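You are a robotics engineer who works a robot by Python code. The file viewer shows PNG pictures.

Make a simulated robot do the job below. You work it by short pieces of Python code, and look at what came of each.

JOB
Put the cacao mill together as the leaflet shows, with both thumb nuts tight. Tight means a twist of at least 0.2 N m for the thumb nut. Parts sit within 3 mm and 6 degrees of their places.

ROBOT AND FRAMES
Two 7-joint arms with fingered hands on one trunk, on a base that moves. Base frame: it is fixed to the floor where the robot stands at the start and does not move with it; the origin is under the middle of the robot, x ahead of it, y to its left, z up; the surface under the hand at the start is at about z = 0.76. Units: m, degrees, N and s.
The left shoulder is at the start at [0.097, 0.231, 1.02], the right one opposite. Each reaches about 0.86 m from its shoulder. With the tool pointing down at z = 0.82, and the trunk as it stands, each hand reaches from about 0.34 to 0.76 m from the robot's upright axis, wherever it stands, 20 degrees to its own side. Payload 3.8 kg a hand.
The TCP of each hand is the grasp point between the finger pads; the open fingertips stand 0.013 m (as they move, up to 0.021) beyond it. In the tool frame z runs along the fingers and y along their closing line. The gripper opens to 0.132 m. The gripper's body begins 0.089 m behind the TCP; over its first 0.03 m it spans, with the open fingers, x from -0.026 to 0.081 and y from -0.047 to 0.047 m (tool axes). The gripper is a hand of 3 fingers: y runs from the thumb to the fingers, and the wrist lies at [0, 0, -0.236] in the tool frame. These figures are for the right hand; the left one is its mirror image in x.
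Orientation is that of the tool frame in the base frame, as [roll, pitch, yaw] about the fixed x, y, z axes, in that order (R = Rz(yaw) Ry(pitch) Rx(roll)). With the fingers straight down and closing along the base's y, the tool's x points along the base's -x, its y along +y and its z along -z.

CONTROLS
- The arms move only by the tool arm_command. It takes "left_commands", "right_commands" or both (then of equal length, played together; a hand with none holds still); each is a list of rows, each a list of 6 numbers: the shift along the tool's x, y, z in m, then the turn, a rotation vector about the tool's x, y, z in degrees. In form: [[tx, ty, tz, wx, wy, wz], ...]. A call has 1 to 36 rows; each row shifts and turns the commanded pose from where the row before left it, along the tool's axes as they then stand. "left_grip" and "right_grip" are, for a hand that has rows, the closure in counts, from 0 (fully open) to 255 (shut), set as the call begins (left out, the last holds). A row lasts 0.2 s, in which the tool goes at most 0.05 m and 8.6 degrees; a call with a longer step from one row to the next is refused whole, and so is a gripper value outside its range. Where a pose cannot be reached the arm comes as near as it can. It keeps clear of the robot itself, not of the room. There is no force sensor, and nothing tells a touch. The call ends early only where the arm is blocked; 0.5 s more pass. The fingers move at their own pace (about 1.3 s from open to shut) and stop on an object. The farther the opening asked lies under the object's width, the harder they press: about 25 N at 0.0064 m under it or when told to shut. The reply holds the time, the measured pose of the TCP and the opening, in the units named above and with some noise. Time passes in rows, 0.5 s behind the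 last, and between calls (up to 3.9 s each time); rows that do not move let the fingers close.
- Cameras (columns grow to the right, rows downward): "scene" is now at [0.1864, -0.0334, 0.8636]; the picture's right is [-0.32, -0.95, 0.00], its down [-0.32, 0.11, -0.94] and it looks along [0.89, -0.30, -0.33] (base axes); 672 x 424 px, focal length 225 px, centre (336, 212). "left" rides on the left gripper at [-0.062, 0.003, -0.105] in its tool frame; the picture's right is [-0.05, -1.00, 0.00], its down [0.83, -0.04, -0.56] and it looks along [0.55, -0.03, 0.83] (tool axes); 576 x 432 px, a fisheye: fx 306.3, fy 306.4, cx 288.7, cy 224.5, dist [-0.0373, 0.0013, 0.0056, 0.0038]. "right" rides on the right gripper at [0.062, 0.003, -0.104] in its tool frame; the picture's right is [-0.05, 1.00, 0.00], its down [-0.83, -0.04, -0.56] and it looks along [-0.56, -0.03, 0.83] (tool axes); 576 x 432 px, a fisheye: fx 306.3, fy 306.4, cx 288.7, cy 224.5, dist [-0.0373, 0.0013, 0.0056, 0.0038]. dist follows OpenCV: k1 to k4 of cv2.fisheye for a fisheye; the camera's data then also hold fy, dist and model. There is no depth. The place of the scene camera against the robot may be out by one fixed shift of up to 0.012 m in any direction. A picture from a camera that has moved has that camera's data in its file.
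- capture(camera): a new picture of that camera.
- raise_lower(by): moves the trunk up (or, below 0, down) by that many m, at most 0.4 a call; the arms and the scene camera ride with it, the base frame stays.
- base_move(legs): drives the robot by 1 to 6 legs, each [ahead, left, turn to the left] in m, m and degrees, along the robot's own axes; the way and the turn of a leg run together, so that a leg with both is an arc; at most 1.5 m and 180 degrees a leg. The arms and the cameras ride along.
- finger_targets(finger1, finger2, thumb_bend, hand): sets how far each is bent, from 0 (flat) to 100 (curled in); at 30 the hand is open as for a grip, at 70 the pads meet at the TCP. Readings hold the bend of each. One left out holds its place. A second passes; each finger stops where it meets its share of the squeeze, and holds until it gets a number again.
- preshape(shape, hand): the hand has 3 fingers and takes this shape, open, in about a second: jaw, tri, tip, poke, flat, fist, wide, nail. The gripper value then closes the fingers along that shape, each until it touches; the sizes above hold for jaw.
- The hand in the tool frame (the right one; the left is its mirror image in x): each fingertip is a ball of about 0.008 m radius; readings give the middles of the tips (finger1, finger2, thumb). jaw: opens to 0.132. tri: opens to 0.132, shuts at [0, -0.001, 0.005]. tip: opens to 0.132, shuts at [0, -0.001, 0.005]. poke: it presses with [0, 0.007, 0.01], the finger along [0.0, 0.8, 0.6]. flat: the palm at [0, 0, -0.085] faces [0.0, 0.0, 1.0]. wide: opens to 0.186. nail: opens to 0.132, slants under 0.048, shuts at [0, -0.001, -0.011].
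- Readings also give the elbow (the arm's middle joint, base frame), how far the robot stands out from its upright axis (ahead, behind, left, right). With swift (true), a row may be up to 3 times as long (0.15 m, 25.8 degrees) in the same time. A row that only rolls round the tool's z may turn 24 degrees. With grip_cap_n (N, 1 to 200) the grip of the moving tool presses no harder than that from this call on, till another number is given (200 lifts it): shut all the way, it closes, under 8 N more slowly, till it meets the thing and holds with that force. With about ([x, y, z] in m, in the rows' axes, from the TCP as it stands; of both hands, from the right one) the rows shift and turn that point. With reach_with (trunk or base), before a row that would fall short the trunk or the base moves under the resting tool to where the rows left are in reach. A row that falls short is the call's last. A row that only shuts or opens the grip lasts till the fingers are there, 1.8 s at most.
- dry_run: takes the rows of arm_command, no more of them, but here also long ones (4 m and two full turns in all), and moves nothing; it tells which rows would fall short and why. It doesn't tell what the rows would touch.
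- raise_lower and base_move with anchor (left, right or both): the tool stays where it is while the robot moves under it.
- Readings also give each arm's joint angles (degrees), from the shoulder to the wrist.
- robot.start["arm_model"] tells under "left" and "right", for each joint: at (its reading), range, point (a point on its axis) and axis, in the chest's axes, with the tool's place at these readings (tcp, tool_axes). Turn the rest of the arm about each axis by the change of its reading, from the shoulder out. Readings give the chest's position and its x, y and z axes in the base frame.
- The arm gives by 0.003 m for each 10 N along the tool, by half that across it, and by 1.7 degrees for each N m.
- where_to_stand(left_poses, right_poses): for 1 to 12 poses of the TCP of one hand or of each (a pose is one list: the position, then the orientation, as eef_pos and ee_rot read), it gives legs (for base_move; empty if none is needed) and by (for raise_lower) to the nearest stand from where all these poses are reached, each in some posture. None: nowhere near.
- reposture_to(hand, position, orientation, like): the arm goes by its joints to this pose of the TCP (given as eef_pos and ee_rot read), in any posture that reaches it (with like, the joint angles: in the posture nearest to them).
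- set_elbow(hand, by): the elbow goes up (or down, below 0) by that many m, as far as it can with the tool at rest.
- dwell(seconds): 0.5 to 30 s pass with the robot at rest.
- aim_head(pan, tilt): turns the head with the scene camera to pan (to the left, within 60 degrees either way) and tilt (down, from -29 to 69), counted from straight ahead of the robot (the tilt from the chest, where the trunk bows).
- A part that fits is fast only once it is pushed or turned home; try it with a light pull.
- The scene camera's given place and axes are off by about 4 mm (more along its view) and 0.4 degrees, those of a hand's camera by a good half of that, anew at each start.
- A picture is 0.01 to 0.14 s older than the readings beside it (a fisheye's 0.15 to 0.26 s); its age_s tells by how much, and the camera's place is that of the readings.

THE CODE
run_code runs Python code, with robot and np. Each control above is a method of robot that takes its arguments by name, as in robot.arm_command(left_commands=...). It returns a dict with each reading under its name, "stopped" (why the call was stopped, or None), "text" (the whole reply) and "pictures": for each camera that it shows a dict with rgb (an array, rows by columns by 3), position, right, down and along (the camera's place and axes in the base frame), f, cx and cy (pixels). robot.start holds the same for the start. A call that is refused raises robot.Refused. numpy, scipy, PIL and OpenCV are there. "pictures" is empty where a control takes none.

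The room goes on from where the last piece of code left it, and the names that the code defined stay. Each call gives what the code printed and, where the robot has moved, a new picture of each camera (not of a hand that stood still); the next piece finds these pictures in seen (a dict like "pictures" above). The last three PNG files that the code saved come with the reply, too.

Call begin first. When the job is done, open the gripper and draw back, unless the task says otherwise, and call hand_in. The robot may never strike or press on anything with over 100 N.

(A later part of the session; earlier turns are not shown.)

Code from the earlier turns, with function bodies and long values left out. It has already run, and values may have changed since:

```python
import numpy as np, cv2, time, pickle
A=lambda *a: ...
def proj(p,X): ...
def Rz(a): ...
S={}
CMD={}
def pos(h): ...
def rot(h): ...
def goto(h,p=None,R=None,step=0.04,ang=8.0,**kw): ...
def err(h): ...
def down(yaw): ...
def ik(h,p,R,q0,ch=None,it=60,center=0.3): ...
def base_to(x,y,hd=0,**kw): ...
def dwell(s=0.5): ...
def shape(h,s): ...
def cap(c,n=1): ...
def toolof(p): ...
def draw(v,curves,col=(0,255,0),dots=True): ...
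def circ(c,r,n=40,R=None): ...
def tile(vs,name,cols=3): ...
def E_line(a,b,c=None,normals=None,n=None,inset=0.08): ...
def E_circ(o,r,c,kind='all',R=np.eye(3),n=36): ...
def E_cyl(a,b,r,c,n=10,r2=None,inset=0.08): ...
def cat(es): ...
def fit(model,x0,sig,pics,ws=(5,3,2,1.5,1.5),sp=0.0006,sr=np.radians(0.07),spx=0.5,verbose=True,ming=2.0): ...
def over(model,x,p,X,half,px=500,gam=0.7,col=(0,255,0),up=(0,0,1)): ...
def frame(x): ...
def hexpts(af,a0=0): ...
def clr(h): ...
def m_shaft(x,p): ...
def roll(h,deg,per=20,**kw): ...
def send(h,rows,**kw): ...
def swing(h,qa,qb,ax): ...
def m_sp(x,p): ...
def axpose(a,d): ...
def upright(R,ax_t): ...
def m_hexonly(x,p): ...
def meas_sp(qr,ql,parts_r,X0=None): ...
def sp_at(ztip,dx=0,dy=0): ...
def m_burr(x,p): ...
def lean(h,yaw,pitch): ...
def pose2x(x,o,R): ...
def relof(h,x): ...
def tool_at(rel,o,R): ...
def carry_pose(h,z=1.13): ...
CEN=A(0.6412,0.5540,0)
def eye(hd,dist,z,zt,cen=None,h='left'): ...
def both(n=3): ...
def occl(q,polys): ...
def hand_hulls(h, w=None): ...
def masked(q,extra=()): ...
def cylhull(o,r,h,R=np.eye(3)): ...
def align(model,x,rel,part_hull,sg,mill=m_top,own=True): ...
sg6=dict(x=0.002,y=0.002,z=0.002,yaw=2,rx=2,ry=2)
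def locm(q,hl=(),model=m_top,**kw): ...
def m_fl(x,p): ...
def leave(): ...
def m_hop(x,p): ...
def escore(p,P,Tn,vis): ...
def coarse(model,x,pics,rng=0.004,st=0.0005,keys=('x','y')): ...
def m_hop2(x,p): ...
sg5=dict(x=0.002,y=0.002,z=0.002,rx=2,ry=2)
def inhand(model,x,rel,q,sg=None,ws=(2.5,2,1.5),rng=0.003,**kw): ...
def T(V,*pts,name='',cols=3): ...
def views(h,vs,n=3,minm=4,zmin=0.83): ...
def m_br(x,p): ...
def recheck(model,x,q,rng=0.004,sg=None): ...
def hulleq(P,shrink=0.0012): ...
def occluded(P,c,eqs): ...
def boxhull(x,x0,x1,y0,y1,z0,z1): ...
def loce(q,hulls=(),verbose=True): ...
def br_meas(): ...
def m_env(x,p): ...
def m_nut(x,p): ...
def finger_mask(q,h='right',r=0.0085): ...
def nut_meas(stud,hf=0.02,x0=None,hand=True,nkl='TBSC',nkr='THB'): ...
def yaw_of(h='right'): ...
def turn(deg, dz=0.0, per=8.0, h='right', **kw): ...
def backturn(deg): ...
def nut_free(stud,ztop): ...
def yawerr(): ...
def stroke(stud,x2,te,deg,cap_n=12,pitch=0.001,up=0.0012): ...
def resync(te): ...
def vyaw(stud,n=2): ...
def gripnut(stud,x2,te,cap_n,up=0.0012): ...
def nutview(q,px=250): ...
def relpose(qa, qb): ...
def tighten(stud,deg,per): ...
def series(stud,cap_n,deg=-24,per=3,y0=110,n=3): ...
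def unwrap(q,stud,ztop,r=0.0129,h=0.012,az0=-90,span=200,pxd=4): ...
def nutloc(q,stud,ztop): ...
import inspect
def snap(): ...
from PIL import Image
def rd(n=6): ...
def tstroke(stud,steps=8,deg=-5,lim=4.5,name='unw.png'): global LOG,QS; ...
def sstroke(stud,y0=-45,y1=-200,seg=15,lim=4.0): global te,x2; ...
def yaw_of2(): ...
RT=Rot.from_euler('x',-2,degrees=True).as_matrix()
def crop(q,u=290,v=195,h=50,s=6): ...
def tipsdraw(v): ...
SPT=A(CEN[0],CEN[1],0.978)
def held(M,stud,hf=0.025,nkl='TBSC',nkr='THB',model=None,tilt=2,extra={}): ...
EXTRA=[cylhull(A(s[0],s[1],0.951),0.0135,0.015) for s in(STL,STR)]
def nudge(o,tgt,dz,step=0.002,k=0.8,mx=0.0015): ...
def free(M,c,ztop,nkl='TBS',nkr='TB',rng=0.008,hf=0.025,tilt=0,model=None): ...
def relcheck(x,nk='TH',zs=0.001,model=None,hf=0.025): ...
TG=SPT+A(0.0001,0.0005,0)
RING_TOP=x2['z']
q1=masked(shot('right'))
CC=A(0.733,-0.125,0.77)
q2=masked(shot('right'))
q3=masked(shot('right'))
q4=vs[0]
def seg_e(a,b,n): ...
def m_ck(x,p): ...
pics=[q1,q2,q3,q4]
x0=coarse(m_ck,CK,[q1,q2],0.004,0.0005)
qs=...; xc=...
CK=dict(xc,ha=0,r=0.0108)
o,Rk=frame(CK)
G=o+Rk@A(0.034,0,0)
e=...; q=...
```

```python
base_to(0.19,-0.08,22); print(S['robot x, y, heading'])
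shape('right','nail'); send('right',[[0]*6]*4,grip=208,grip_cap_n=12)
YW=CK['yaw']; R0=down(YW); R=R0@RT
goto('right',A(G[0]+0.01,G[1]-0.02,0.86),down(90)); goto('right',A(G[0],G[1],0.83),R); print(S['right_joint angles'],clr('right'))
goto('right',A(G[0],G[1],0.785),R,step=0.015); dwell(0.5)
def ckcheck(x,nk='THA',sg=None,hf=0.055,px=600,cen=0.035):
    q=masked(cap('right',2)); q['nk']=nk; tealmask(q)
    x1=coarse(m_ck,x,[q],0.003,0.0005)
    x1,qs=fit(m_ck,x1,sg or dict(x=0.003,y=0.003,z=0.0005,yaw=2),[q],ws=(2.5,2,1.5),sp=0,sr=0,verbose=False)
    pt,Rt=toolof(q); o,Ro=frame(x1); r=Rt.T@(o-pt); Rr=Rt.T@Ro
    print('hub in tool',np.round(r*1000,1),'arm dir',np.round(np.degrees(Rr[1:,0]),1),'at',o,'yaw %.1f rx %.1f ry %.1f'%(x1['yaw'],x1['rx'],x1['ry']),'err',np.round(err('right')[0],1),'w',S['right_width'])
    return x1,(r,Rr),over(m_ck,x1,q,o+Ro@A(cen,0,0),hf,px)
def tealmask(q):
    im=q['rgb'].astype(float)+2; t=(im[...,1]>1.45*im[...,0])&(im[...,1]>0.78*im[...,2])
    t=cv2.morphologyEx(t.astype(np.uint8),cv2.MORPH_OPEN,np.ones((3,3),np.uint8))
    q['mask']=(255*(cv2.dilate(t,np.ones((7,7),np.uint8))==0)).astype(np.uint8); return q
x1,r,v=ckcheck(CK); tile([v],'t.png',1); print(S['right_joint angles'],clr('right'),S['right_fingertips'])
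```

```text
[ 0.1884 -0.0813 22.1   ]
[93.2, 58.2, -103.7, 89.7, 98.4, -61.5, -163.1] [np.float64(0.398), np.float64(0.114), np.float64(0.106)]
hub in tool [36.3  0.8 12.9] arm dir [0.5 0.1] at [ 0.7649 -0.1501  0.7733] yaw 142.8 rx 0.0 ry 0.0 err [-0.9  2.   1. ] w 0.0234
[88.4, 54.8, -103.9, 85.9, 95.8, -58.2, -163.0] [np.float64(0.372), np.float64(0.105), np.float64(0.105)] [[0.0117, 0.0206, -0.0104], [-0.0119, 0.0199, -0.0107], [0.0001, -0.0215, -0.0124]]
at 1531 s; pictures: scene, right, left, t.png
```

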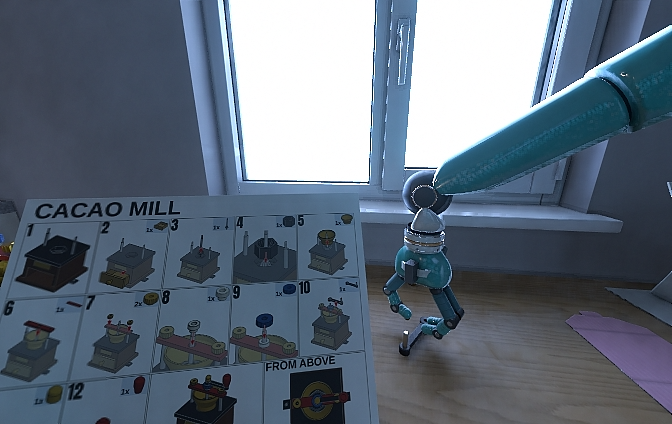

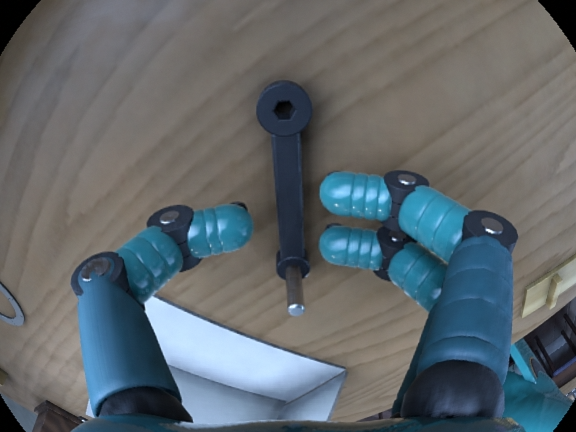

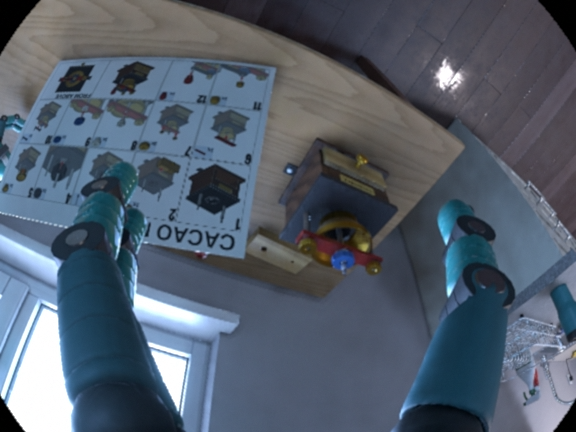

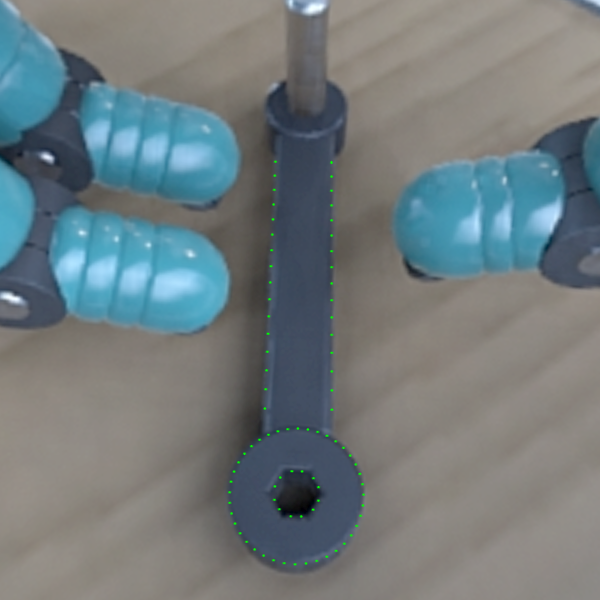

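```python
goto('right',CMD['right'][0]+A(0.0005,-0.0005,-0.021),step=0.005); dwell(0.5)
x1,r,v=ckcheck(x1)
goto('right',CMD['right'][0]+R0@A(0,r[0][1]+0.034*r[1][1,0]+0.0005,0),step=0.001)
for i in range(8):
    goto('right',CMD['right'][0]+A(0,0,-0.001),step=0.001); e=err('right')[0]; print(pos('right')[2],np.round(e,1))
    if e[2]>1.2 and CMD['right'][0][2]<0.7592: break
x1,r,v1=ckcheck(x1); tile([v,v1],'t.png',2); print(S['right_fingertips'])
```

```text
hub in tool [ 34.5   0.4 -10. ] arm dir [0.3 0. ] at [ 0.765  -0.1504  0.7733] yaw 142.6 rx 0.0 ry 0.0 err [-0.4  0.2 -0.6] w 0.0234
0.7619 [-0.4  1.8 -1.1]
0.7613 [-1.3  0.3 -0.7]
0.7595 [-0.5  1.2 -1.5]
0.7591 [ 0.1  1.1 -0.9]
0.7578 [-1.1  1.8 -1.2]
0.7579 [-1.   1.7 -0.1]
0.7576 [-0.9  1.8  0.6]
0.7575 [-0.9  1.8  1.5]
hub in tool [ 35.1   0.5 -16.4] arm dir [0.3 0.1] at [ 0.764  -0.1504  0.774 ] yaw 142.7 rx 0.0 ry 0.0 err [-0.9  1.8  1.5] w 0.0242
[[0.0117, 0.0206, -0.0104], [-0.0119, 0.0199, -0.0107], [0.0001, -0.0215, -0.0124]]
at 1537 s; pictures: scene, right, t.png
```

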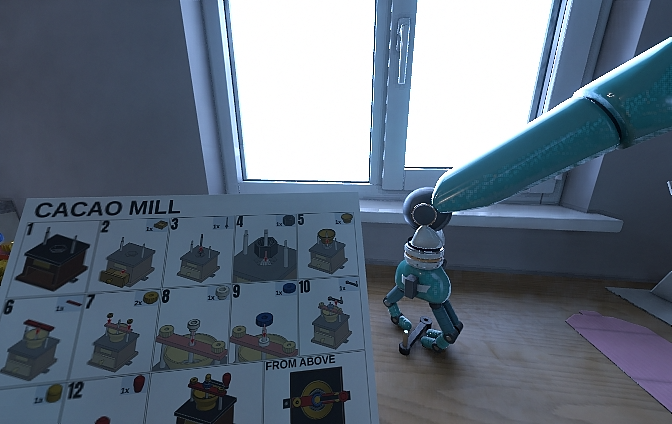

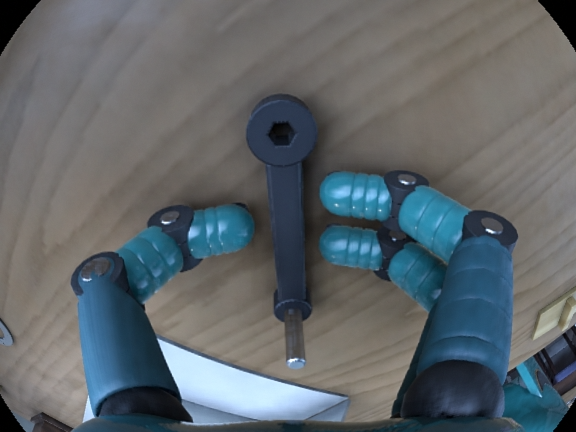

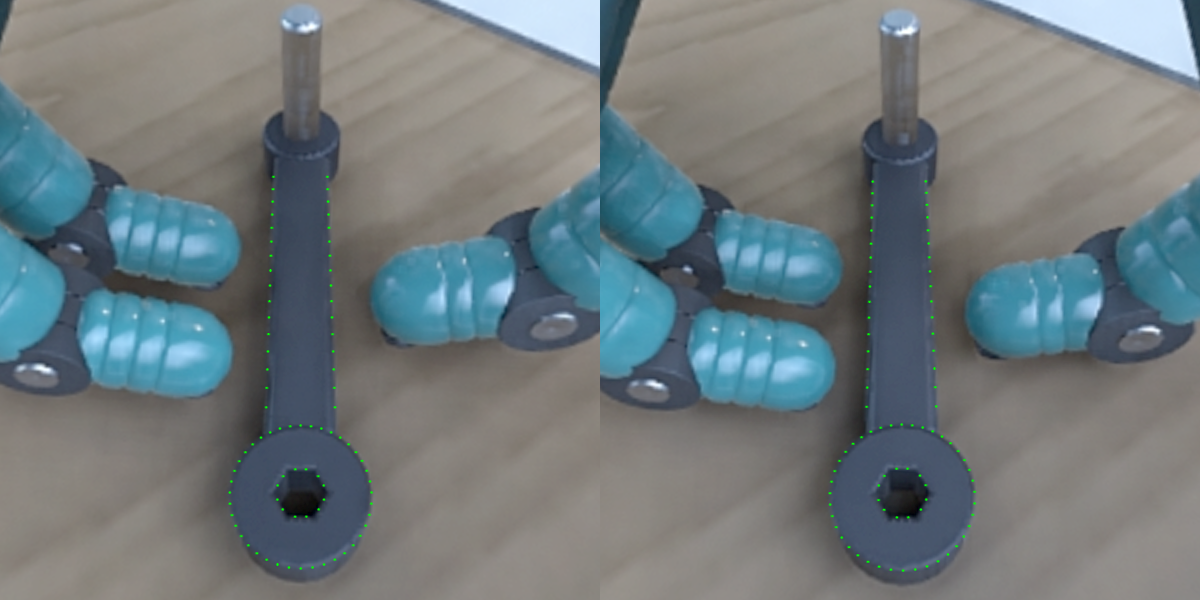

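```python
goto('right',CMD['right'][0]+A(0,0,0.0012),step=0.001)
send('right',[[0]*6]*4,grip=255,grip_cap_n=12); print(S['right_width'],S['right_fingertips'])
SG6=dict(x=0.003,y=0.003,z=0.002,yaw=2,rx=2,ry=2)
x1,r,v0=ckcheck(x1,'THAFP',SG6)
goto('right',CMD['right'][0]+A(0,0,0.008),step=0.002); dwell(0.5)
def ckpred(r):
    pt,Rt=pos('right'),rot('right'); return pose2x(CK,pt+Rt@r[0],Rt@r[1])
x1,r,v1=ckcheck(ckpred(r),'THAFP',SG6); qa=cap('right',2); dwell(20); qb=cap('right',2)
x1,r,v2=ckcheck(x1,'THAFP',SG6); print(S['right_fingertips'])
tile([v0,v1,v2],'t.png',3)
f=lambda q:cv2.resize(q['rgb'][80:385,210:370],None,fx=3,fy=3,interpolation=cv2.INTER_CUBIC).astype(float)
a_,b_=f(qa),f(qb); b_*=a_.mean()/b_.mean()
Image.fromarray(np.hstack([a_*1.3,b_*1.3,128+4*(b_-a_)]).clip(0,255).astype(np.uint8)).save('d.png')
```

```text
0.0078 [[0.0124, 0.0102, -0.0115], [-0.0117, 0.0102, -0.0109], [0.0006, -0.0141, -0.0136]]
hub in tool [ 34.3  -1.1 -16.6] arm dir [0.1 0.3] at [ 0.7661 -0.1495  0.7735] yaw 142.4 rx -0.3 ry 0.1 err [0.7 0.4 0.1] w 0.0078
hub in tool [ 34.4  -1.1 -16.9] arm dir [0.3 0.7] at [ 0.7655 -0.1483  0.7819] yaw 142.6 rx -0.3 ry 0.5 err [-0.6  1.5 -0.4] w 0.0077
hub in tool [ 34.4  -1.1 -16.7] arm dir [-0.1  0.5] at [ 0.7655 -0.1484  0.7817] yaw 142.3 rx 0.4 ry 0.4 err [-0.7  1.5 -0.5] w 0.0077
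[[0.0124, 0.0102, -0.0115], [-0.0117, 0.0102, -0.0109], [0.0006, -0.0141, -0.0136]]
at 1562 s; pictures: scene, right, t.png, d.png
```

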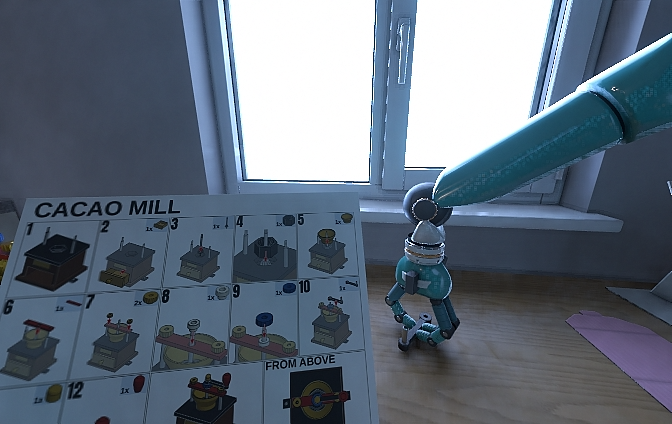

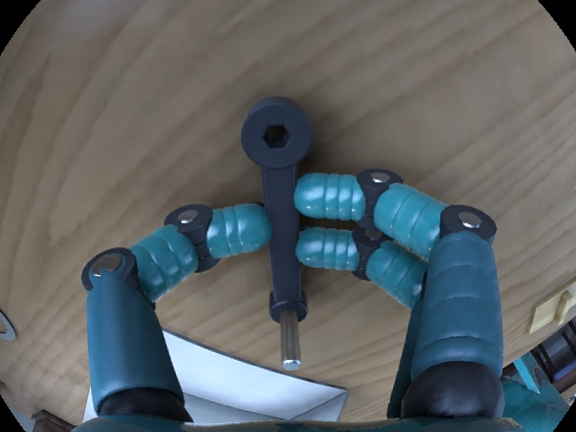

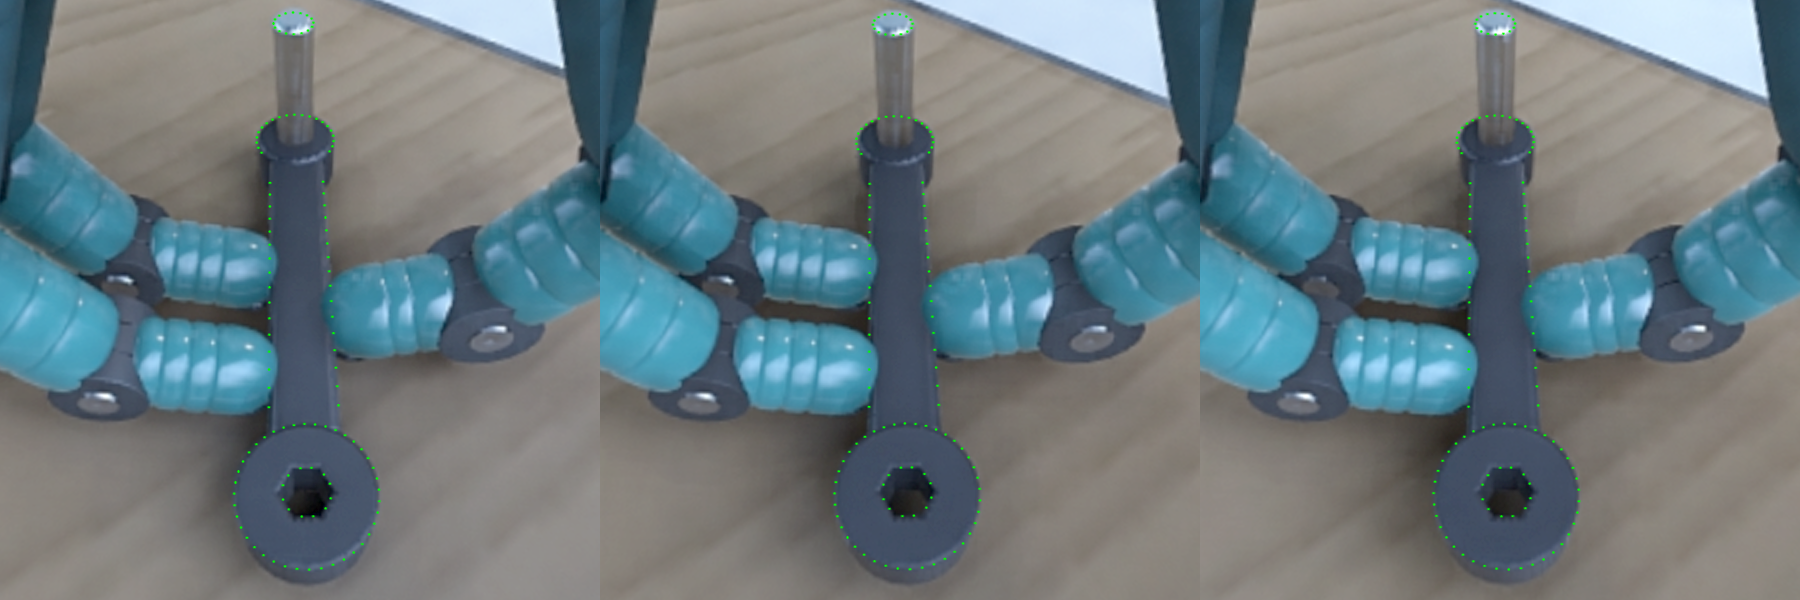

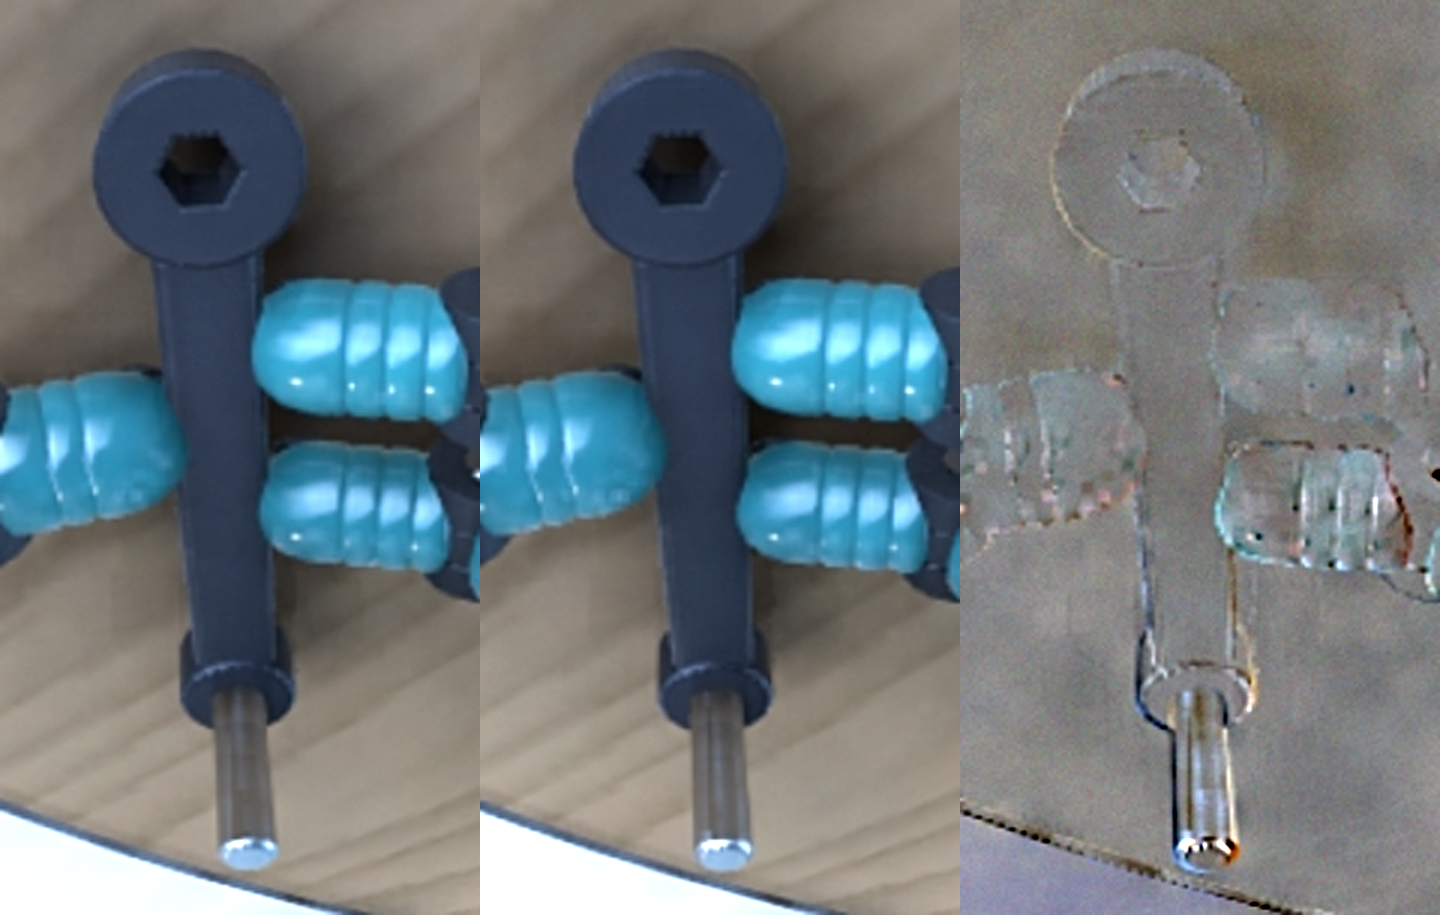

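```python
rel=r
goto('right',CMD['right'][0]+A(0.01,-0.03,0.08),step=0.012)
goto('right',A(0.76,-0.22,0.95),down(60)@RT,step=0.03)
goto('right',A(0.72,-0.22,1.14),down(0)@RT,step=0.03); print(S['right_width'])
base_to(0.10,-0.06,24); base_to(0.10,0.645,26); base_to(0.14,0.645,26); print(S['robot x, y, heading'],S['right_width'],pos('right'))
p,Rl=eye(-22,0.21,0.99,0.965,cen=CEN+A(0,-0.015,0))
goto('left',p+A(-0.08,0.16,0.13),Rl); goto('left',p+A(-0.03,0.02,0.02),Rl); goto('left',p,Rl,step=0.02)
x1,r,v=ckcheck(ckpred(rel),'THAFP',SG6); rel=r
def ckpose(z,yaw=-90.6,xy=None):
    o=A(*(TG[:2] if xy is None else xy),z); Rt=Rz(yaw)@rel[1].T; return o-Rt@rel[0],Rt
goto('right',A(0.65,0.52,1.10),down(-45)@RT,step=0.03); goto('right',*ckpose(1.06),step=0.03); goto('right',*ckpose(1.0),step=0.015); dwell(0.5)
print(S['right_joint angles'],clr('right'))
def ckmeas(nkr='THAFP',nkl='TBSAEQ',hf=0.022,big=False):
    qr,ql=both(); pc,Rc=CMD['right']; xh=pose2x(CK,pc+Rc@rel[0],Rc@rel[1])
    hl=[boxhull(xh,-0.012,0.093,-0.012,0.012,-0.013,0.001)]+EXTRA; a=loce(ql,hl,False); b=loce(qr,hl,False)
    pt,Rt=toolof(b); x0=pose2x(CK,pt+Rt@rel[0],Rt@rel[1]); a['nk']=nkl; b['nk']=nkr; tealmask(a); tealmask(b)
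    x2=coarse(m_ck,x0,[a,b],0.0015,0.0005,('x','y','z'))
    x2,_=fit(m_ck,x2,sg6,[a,b],ws=(2,1.5),sp=0.0003,sr=0.0003,verbose=False); o,R=frame(x2)
    print('top',np.round((o-SPT)*1000,2),'axis',np.round(np.degrees(R[:2,2]),1),'yaw %.1f'%x2['yaw'],'bottom',np.round((o-R[:,2]*x2['h']-SPT)*1000,2),'tool err',np.round((pt-pc)*1000,1),'rel',np.round(Rt.T@(o-pt)*1000,1),'w',S['right_width'])
    V=[draw(over(m_ck,x2,q,o-A(0,0,0.012),hf,450,gam=0.7),[circ(SPT,0.0028,12)],(255,0,0)) for q in(b,a)]
    V.append(over(m_ck,x2,a,o+R@A(0.04,0,0),0.06,450,gam=0.7))
    return x2,(Rt.T@(o-pt),Rt.T@R),V
x2,rel2,V=ckmeas(); tile(V,'t.png',3)
```

```text
0.0077
[ 0.1423  0.6473 26.2   ] 0.0077 [0.6788 0.5431 1.1407]
hub in tool [ 34.4  -1.1 -17. ] arm dir [-0.3  0.7] at [0.6433 0.5393 1.1574] yaw 3.4 rx 0.1 ry 0.9 err [-0.9  0.6  0.1] w 0.0077
[119.0, 89.6, -113.3, 118.2, 102.7, -70.8, 71.7] [np.float64(0.319), np.float64(0.229), np.float64(0.129)]
top [ 0.8   0.91 20.45] axis [-1.  -0.2] yaw -90.1 bottom [1.01 0.96 8.39] tool err [ 0.8  0.8 -1.9] rel [ 34.1  -1.2 -17.3] w 0.0073
at 1589 s; pictures: scene, right, left, t.png
```

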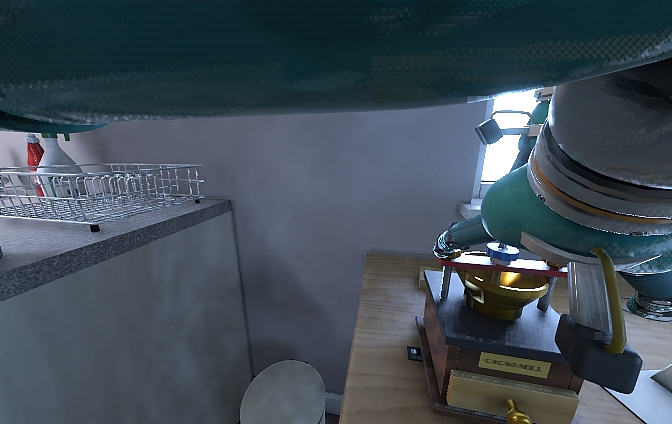

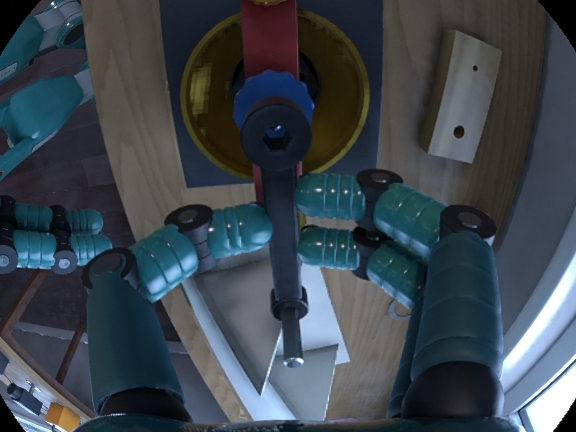

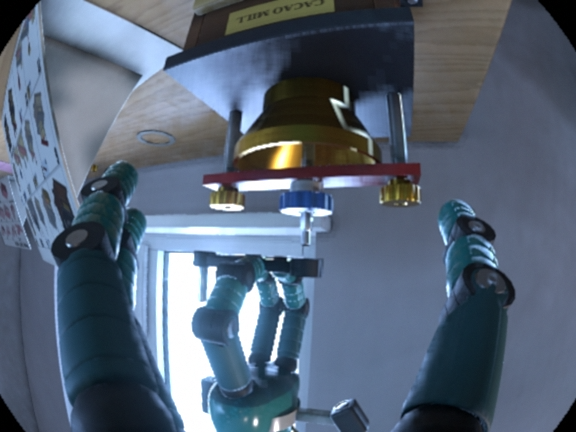

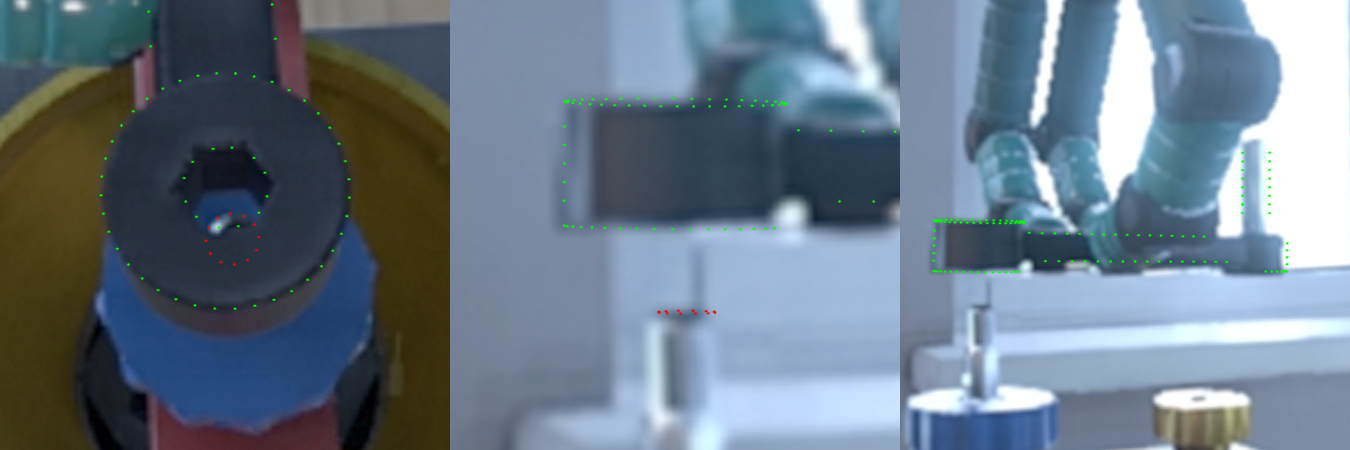

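```python
rel=rel2; TGC=SPT+A(0,0.0007,0)
nudge(frame(x2)[0],TGC,-0.0065,k=1.0)
x2,rel2,V=ckmeas(); tile(V,'t.png',3)
```

```text
top [-1.27  0.33 13.81] axis [-1.4 -0.7] yaw -90.1 bottom [-0.98  0.49  1.75] tool err [-0.7  0.4 -2.1] rel [ 34.1  -1.1 -17.4] w 0.0073
at 1591 s; pictures: scene, right, t.png
```

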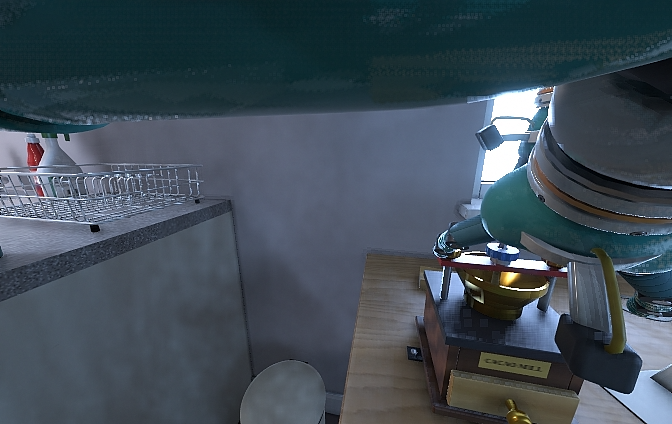

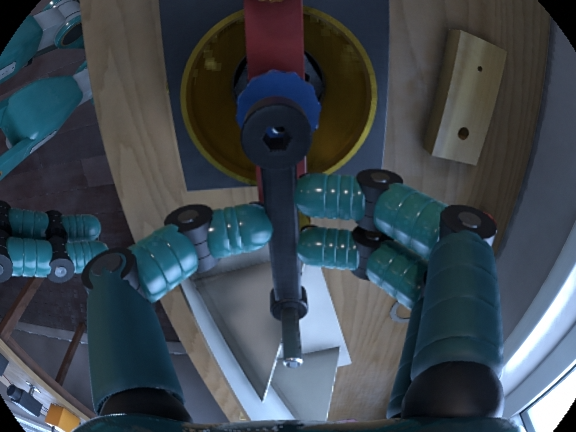

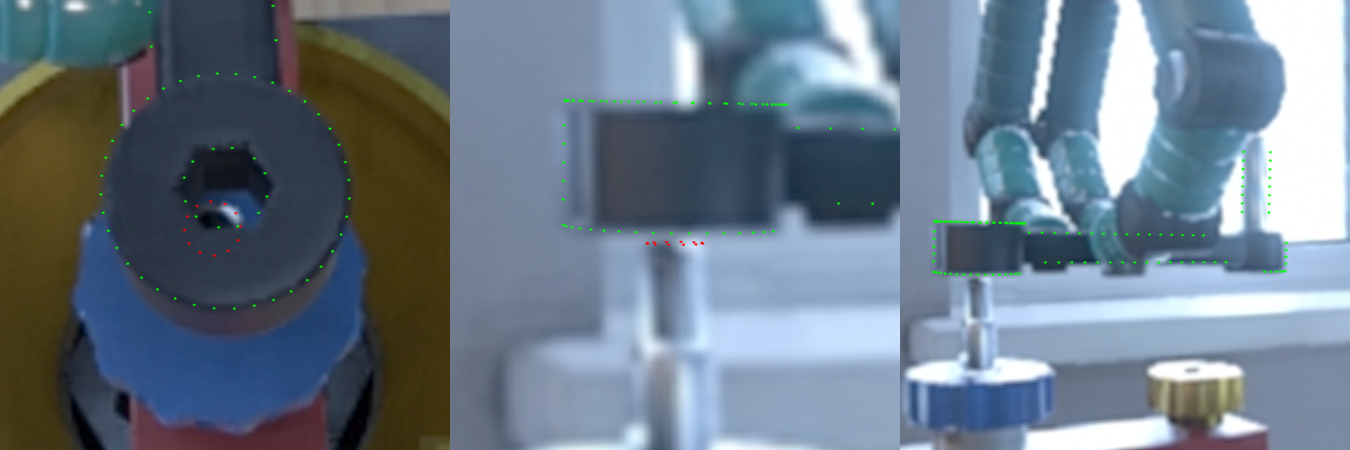

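```python
TGC=SPT+A(0,0.0002,0)
def centre(n=4,tol=0.0004):
    global x2,rel2,V
    for i in range(n):
        o,Rk=frame(x2); d=(TGC-(o-Rk[:,2]*0.012))[:2]
        if np.abs(d).max()<tol: break
        d=np.clip(d,-0.001,0.001)*0.7; goto('right',CMD['right'][0]+A(d[0],d[1],0),step=0.001); dwell(0.5); x2,rel2,V=ckmeas()
centre(); V0=V
goto('right',CMD['right'][0]+A(0,0,-0.005),step=0.001); dwell(0.5); x2,rel2,V=ckmeas()
centre(2)
goto('right',CMD['right'][0]+A(0,0,-0.0055),step=0.0012); dwell(0.5); x2,rel2,V=ckmeas(); tile(V0+V,'t.png',3)
```

```text
top [-1.27  0.28 13.83] axis [-1.1 -0.8] yaw -90.1 bottom [-1.03  0.44  1.77] tool err [-1.3  0.6 -2.1] rel [ 34.1  -1.1 -17.4] w 0.0073
top [-0.61 -0.08 13.31] axis [ 0.1 -0.4] yaw -90.7 bottom [-0.63  0.01  1.25] tool err [-1.3  0.4 -1.9] rel [ 34.   -1.1 -16.7] w 0.0072
top [-0.59  0.02 13.27] axis [ 0.  -0.4] yaw -90.7 bottom [-0.59  0.1   1.2 ] tool err [-1.8  0.2 -1.9] rel [ 34.2  -1.1 -16.7] w 0.0072
top [ 0.07 -0.25 13.35] axis [-0.  -0.4] yaw -90.7 bottom [ 0.08 -0.15  1.29] tool err [-1.6  0.  -1.8] rel [ 34.   -1.  -16.7] w 0.0072
top [0.53 0.28 9.07] axis [ 0.4 -0.3] yaw -90.7 bottom [ 0.46  0.35 -3.  ] tool err [-1.3  0.2 -1.1] rel [ 34.4  -0.9 -16.6] w 0.0072
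top [0.51 0.09 9.05] axis [ 0.4 -0.3] yaw -90.7 bottom [ 0.41  0.15 -3.02] tool err [-1.   0.2 -1.1] rel [ 34.3  -0.9 -16.6] w 0.0072
top [0.52 0.1  9.05] axis [ 0.3 -0.2] yaw -90.7 bottom [ 0.45  0.15 -3.01] tool err [-0.7  0.2 -1.1] rel [ 34.3  -0.9 -16.6] w 0.0072
top [ 0.54 -0.07  2.93] axis [0.5 0.1] yaw -90.6 bottom [ 0.45 -0.09 -9.14] tool err [-0.5  0.1 -1.1] rel [ 34.2  -1.1 -16. ] w 0.0071
at 1604 s; pictures: scene, right, t.png
```

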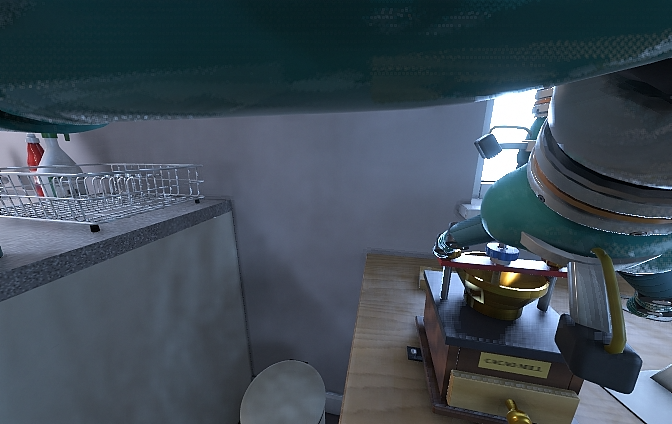

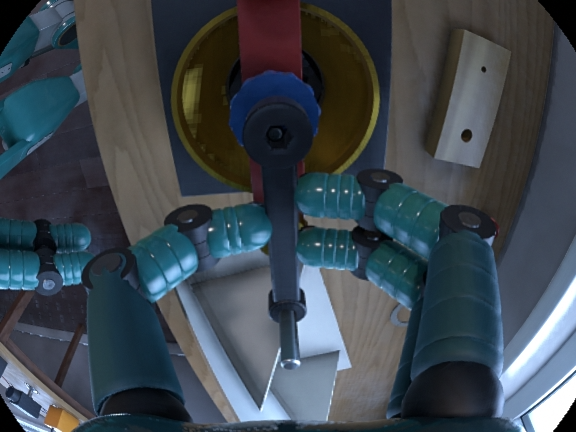

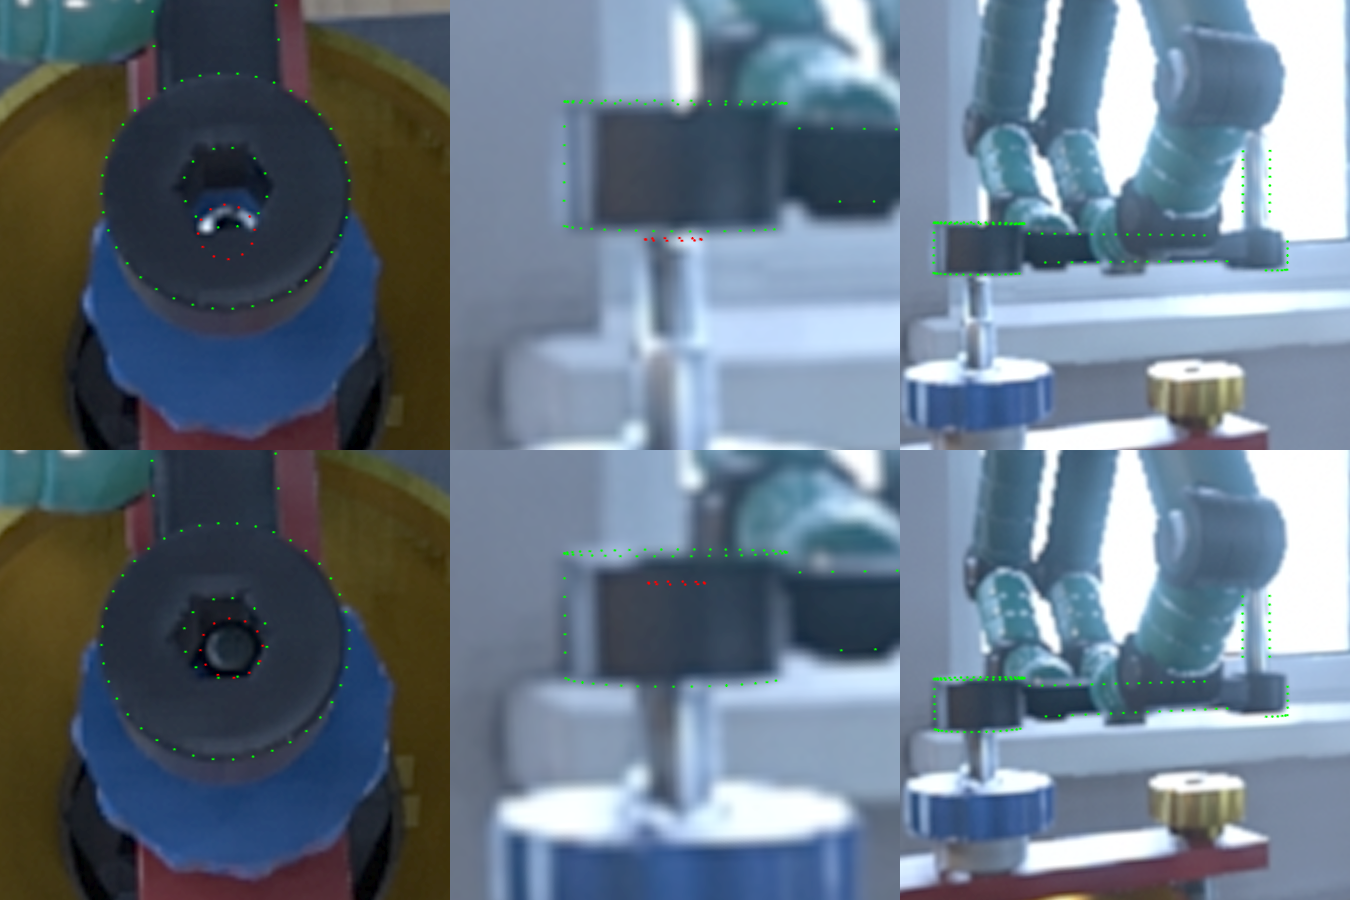

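```python
goto('right',CMD['right'][0]+A(-0.0005,0,0),step=0.001); dwell(0.5); x2,rel2,V=ckmeas()
for i in range(7):
    z0=x2['z']; o,Rk=frame(x2); d=np.clip((TGC-o)[:2],-0.0006,0.0006)*0.6
    dz=max(-0.002,RING_TOP+0.012-x2['z']-0.0003)
    goto('right',CMD['right'][0]+A(d[0],d[1],dz),step=0.001); dwell(0.5); x2,rel2,V=ckmeas()
    if abs(x2['ry'])>2.5 or rel2[0][2]<-0.0185 or x2['z']<RING_TOP+0.0125: break
tile(V,'t.png',3)
```

```text
top [-0.54 -0.64  3.42] axis [0.4 0.3] yaw -90.6 bottom [-0.62 -0.7  -8.64] tool err [-0.9 -0.1 -0.4] rel [ 33.9  -1.3 -15.8] w 0.0071
top [-0.03  0.35  0.96] axis [ 0.5 -0.1] yaw -91.0 bottom [ -0.14   0.36 -11.11] tool err [-1.3  0.5 -1. ] rel [ 33.9  -0.8 -15.9] w 0.0071
top [-0.69  1.93  0.28] axis [ 0.2 -1.2] yaw -90.5 bottom [ -0.73   2.18 -11.79] tool err [-1.2  0.2 -1.1] rel [ 35.8  -1.4 -17.3] w 0.0071
top [-0.06 -0.5  -0.01] axis [ 0.  -0.6] yaw -90.3 bottom [ -0.06  -0.37 -12.08] tool err [-1.1  0.3 -1. ] rel [ 33.7  -1.2 -18.9] w 0.0069
at 1611 s; pictures: scene, right, t.png
```

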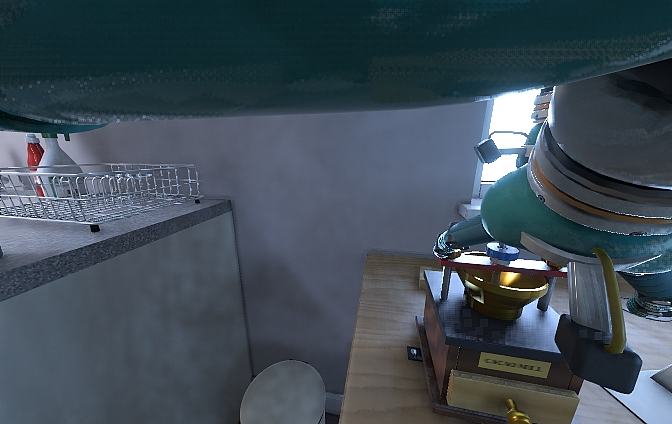

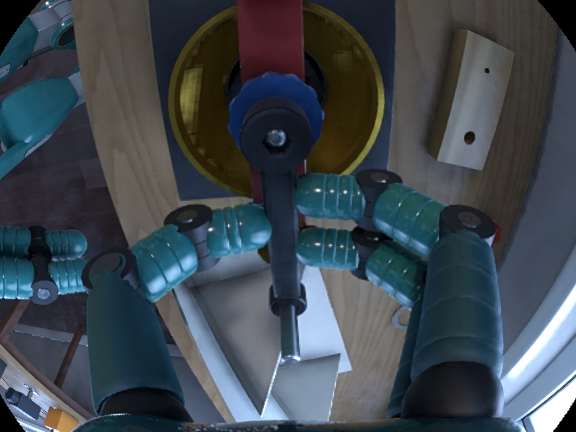

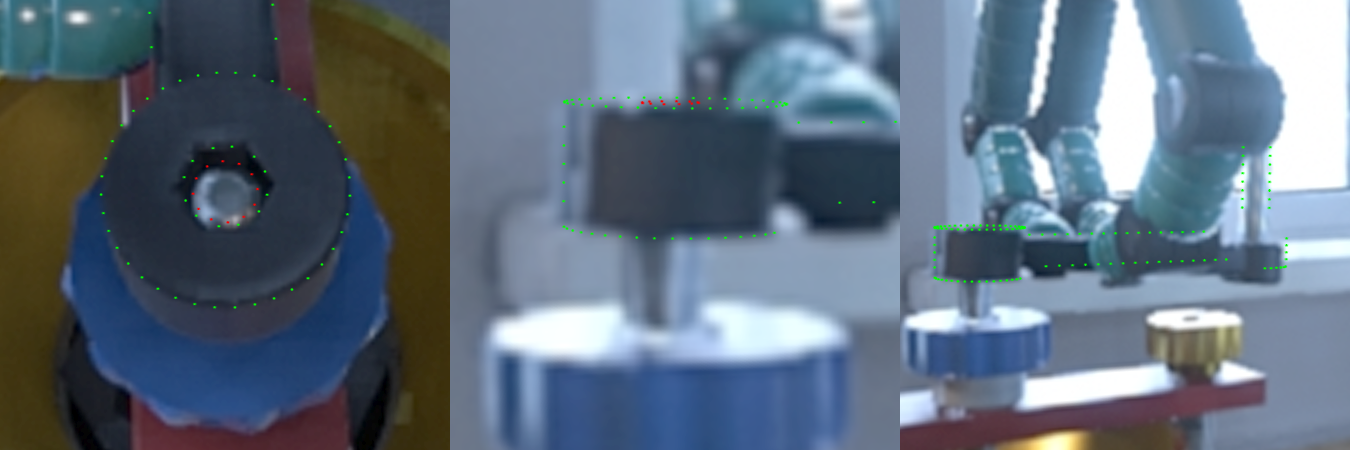

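```python
goto('right',CMD['right'][0]+A(0,0,0.0035),step=0.001); dwell(0.5)
def ckmeas(nkr='THAFP',nkl='TBSAEQ',hf=0.022,n=3):
    global rel,QA,QB
    qr,ql=cap('right',n),cap('left',n); pc,Rc=CMD['right']; xh=pose2x(CK,pc+Rc@rel[0],Rc@rel[1])
    hl=[boxhull(xh,-0.012,0.093,-0.012,0.012,-0.013,0.001)]+EXTRA; a=loce(ql,hl,False); b=loce(qr,hl,False)
    pt,Rt=toolof(b); x0=pose2x(CK,pt+Rt@rel[0],Rt@rel[1]); a['nk']=nkl; b['nk']=nkr; tealmask(a); tealmask(b)
    x2=coarse(m_ck,x0,[a,b],0.0015,0.0005,('x','y','z')); x2=coarse(m_ck,x2,[a,b],5,0.5,('ry',)); x2=coarse(m_ck,x2,[a,b],0.001,0.0005,('y','z'))
    x2,qs=fit(m_ck,x2,sg6,[a,b],ws=(2.5,2,1.5),sp=0.0003,sr=0.0003,verbose=False); o,R=frame(x2); QA,QB=a,b
    print('top',np.round((o-SPT)*1000,2),'axis',np.round(np.degrees(R[:2,2]),1),'yaw %.1f'%x2['yaw'],'bottom',np.round((o-R[:,2]*x2['h']-SPT)*1000,2),'tool err',np.round((pt-pc)*1000,1),'rel',np.round(Rt.T@(o-pt)*1000,1),'w',S['right_width'])
    V=[draw(over(m_ck,x2,q,o-A(0,0,0.008),hf,600,gam=0.6),[circ(SPT,0.0028,12)],(255,0,0)) for q in(b,a)]
    V.append(over(m_ck,x2,a,o+R@A(0.04,0,0),0.06,600,gam=0.7))
    return x2,(Rt.T@(o-pt),Rt.T@R),V
x2,rel2,V=ckmeas(hf=0.018); tile(V,'t.png',3)
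```

```text
Traceback (most recent call last):
  File "code200", line 13, in <module>
    x2,rel2,V=ckmeas(hf=0.018); tile(V,'t.png',3)
              ~~~~~~^^^^^^^^^^
  File "code200", line 7, in ckmeas
    x2=coarse(m_ck,x0,[a,b],0.0015,0.0005,('x','y','z')); x2=coarse(m_ck,x2,[a,b],5,0.5,('ry',)); x2=coarse(m_ck,x2,[a,b],0.001,0.0005,('y','z'))
                                                             ~~~~~~^^^^^^^^^^^^^^^^^^^^^^^^^^^^^
  File "code89", line 13, in coarse
    for k,v in zip(keys,d): dv['xyz'.index(k)]=v
                               ~~~~~~~~~~~^^^
ValueError: substring not found
at 1613 s; pictures: scene
```

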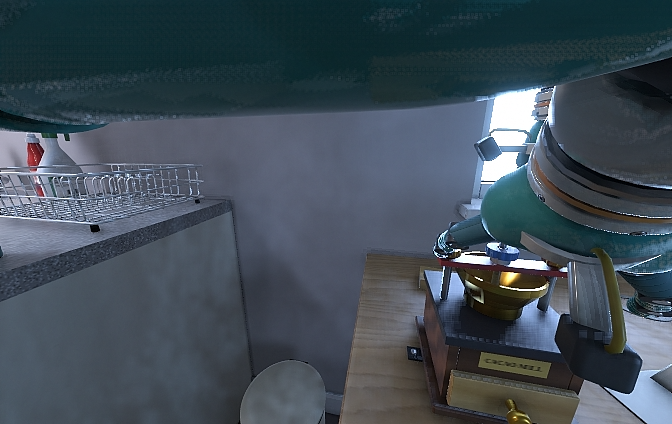

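```python
from scipy.ndimage import map_coordinates, gaussian_filter
def score(model,x,pics):
    s=0
    for q in pics:
        if 'g_' not in q:
            g=gaussian_filter(np.sqrt(q['rgb'].astype(float)+4),(0.7,0.7,0)); q['g_']=(np.gradient(g,axis=1),np.gradient(g,axis=0))
        P,Tn,vis=cat(model(x,q)); P,Tn=P[vis],Tn[vis]; u=proj(q,P); t=proj(q,P+Tn*1e-4)-u; t/=np.linalg.norm(t,axis=1)[:,None]+1e-12
        m=map_coordinates(q['mask'],[u[:,1],u[:,0]],order=0)>0
        gn=np.stack([map_coordinates(q['g_'][0][...,c],[u[:,1],u[:,0]],order=1)*-t[:,1]+map_coordinates(q['g_'][1][...,c],[u[:,1],u[:,0]],order=1)*t[:,0] for c in range(3)],1)
        s+=np.sum(np.sqrt(np.linalg.norm(gn,axis=1))*m)/max(m.sum(),1)
    return s
def ckmeas(nkr='THAFP',nkl='TBSAEQ',hf=0.018,n=3):
    global QA,QB
    qr,ql=cap('right',n),cap('left',n); pc,Rc=CMD['right']; xh=pose2x(CK,pc+Rc@rel[0],Rc@rel[1])
    hl=[boxhull(xh,-0.012,0.093,-0.012,0.012,-0.013,0.001)]+EXTRA; a=loce(ql,hl,False); b=loce(qr,hl,False)
    pt,Rt=toolof(b); x0=pose2x(CK,pt+Rt@rel[0],Rt@rel[1]); a['nk']=nkl; b['nk']=nkr; tealmask(a); tealmask(b)
    c=[dict(x0,ry=x0['ry']+t,z=x0['z']+dz+0.034*np.radians(t),y=x0['y']+dy) for t in np.arange(-3,5.1,0.5) for dz in(-0.001,-0.0005,0,0.0005,0.001) for dy in(-0.0006,0,0.0006)]
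    x2=max(c,key=lambda x:score(m_ck,x,[a,b]))
    x2,qs=fit(m_ck,x2,sg6,[a,b],ws=(2,1.5),sp=0.0003,sr=0.0003,verbose=False); o,R=frame(x2); QA,QB=a,b
    print('top',np.round((o-SPT)*1000,2),'axis',np.round(np.degrees(R[:2,2]),1),'yaw %.1f'%x2['yaw'],'bottom',np.round((o-R[:,2]*x2['h']-SPT)*1000,2),'tool err',np.round((pt-pc)*1000,1),'rel',np.round(Rt.T@(o-pt)*1000,1),'w',S['right_width'])
    V=[draw(over(m_ck,x2,q,o-A(0,0,0.008),hf,600,gam=0.6),[circ(SPT,0.0028,12)],(255,0,0)) for q in(b,a)]
    V.append(over(m_ck,x2,a,o+R@A(0.04,0,0),0.06,600,gam=0.7))
    return x2,(Rt.T@(o-pt),Rt.T@R),V
x2,rel2,V=ckmeas(); tile(V,'t.png',3)
```

```text
top [ 0.13 -0.2   0.21] axis [ 0.3 -0.2] yaw -90.5 bottom [  0.07  -0.17 -11.86] tool err [-1.1  0.1 -1.8] rel [ 34.2  -1.1 -16.5] w 0.0071
at 1613 s; pictures: t.png
```

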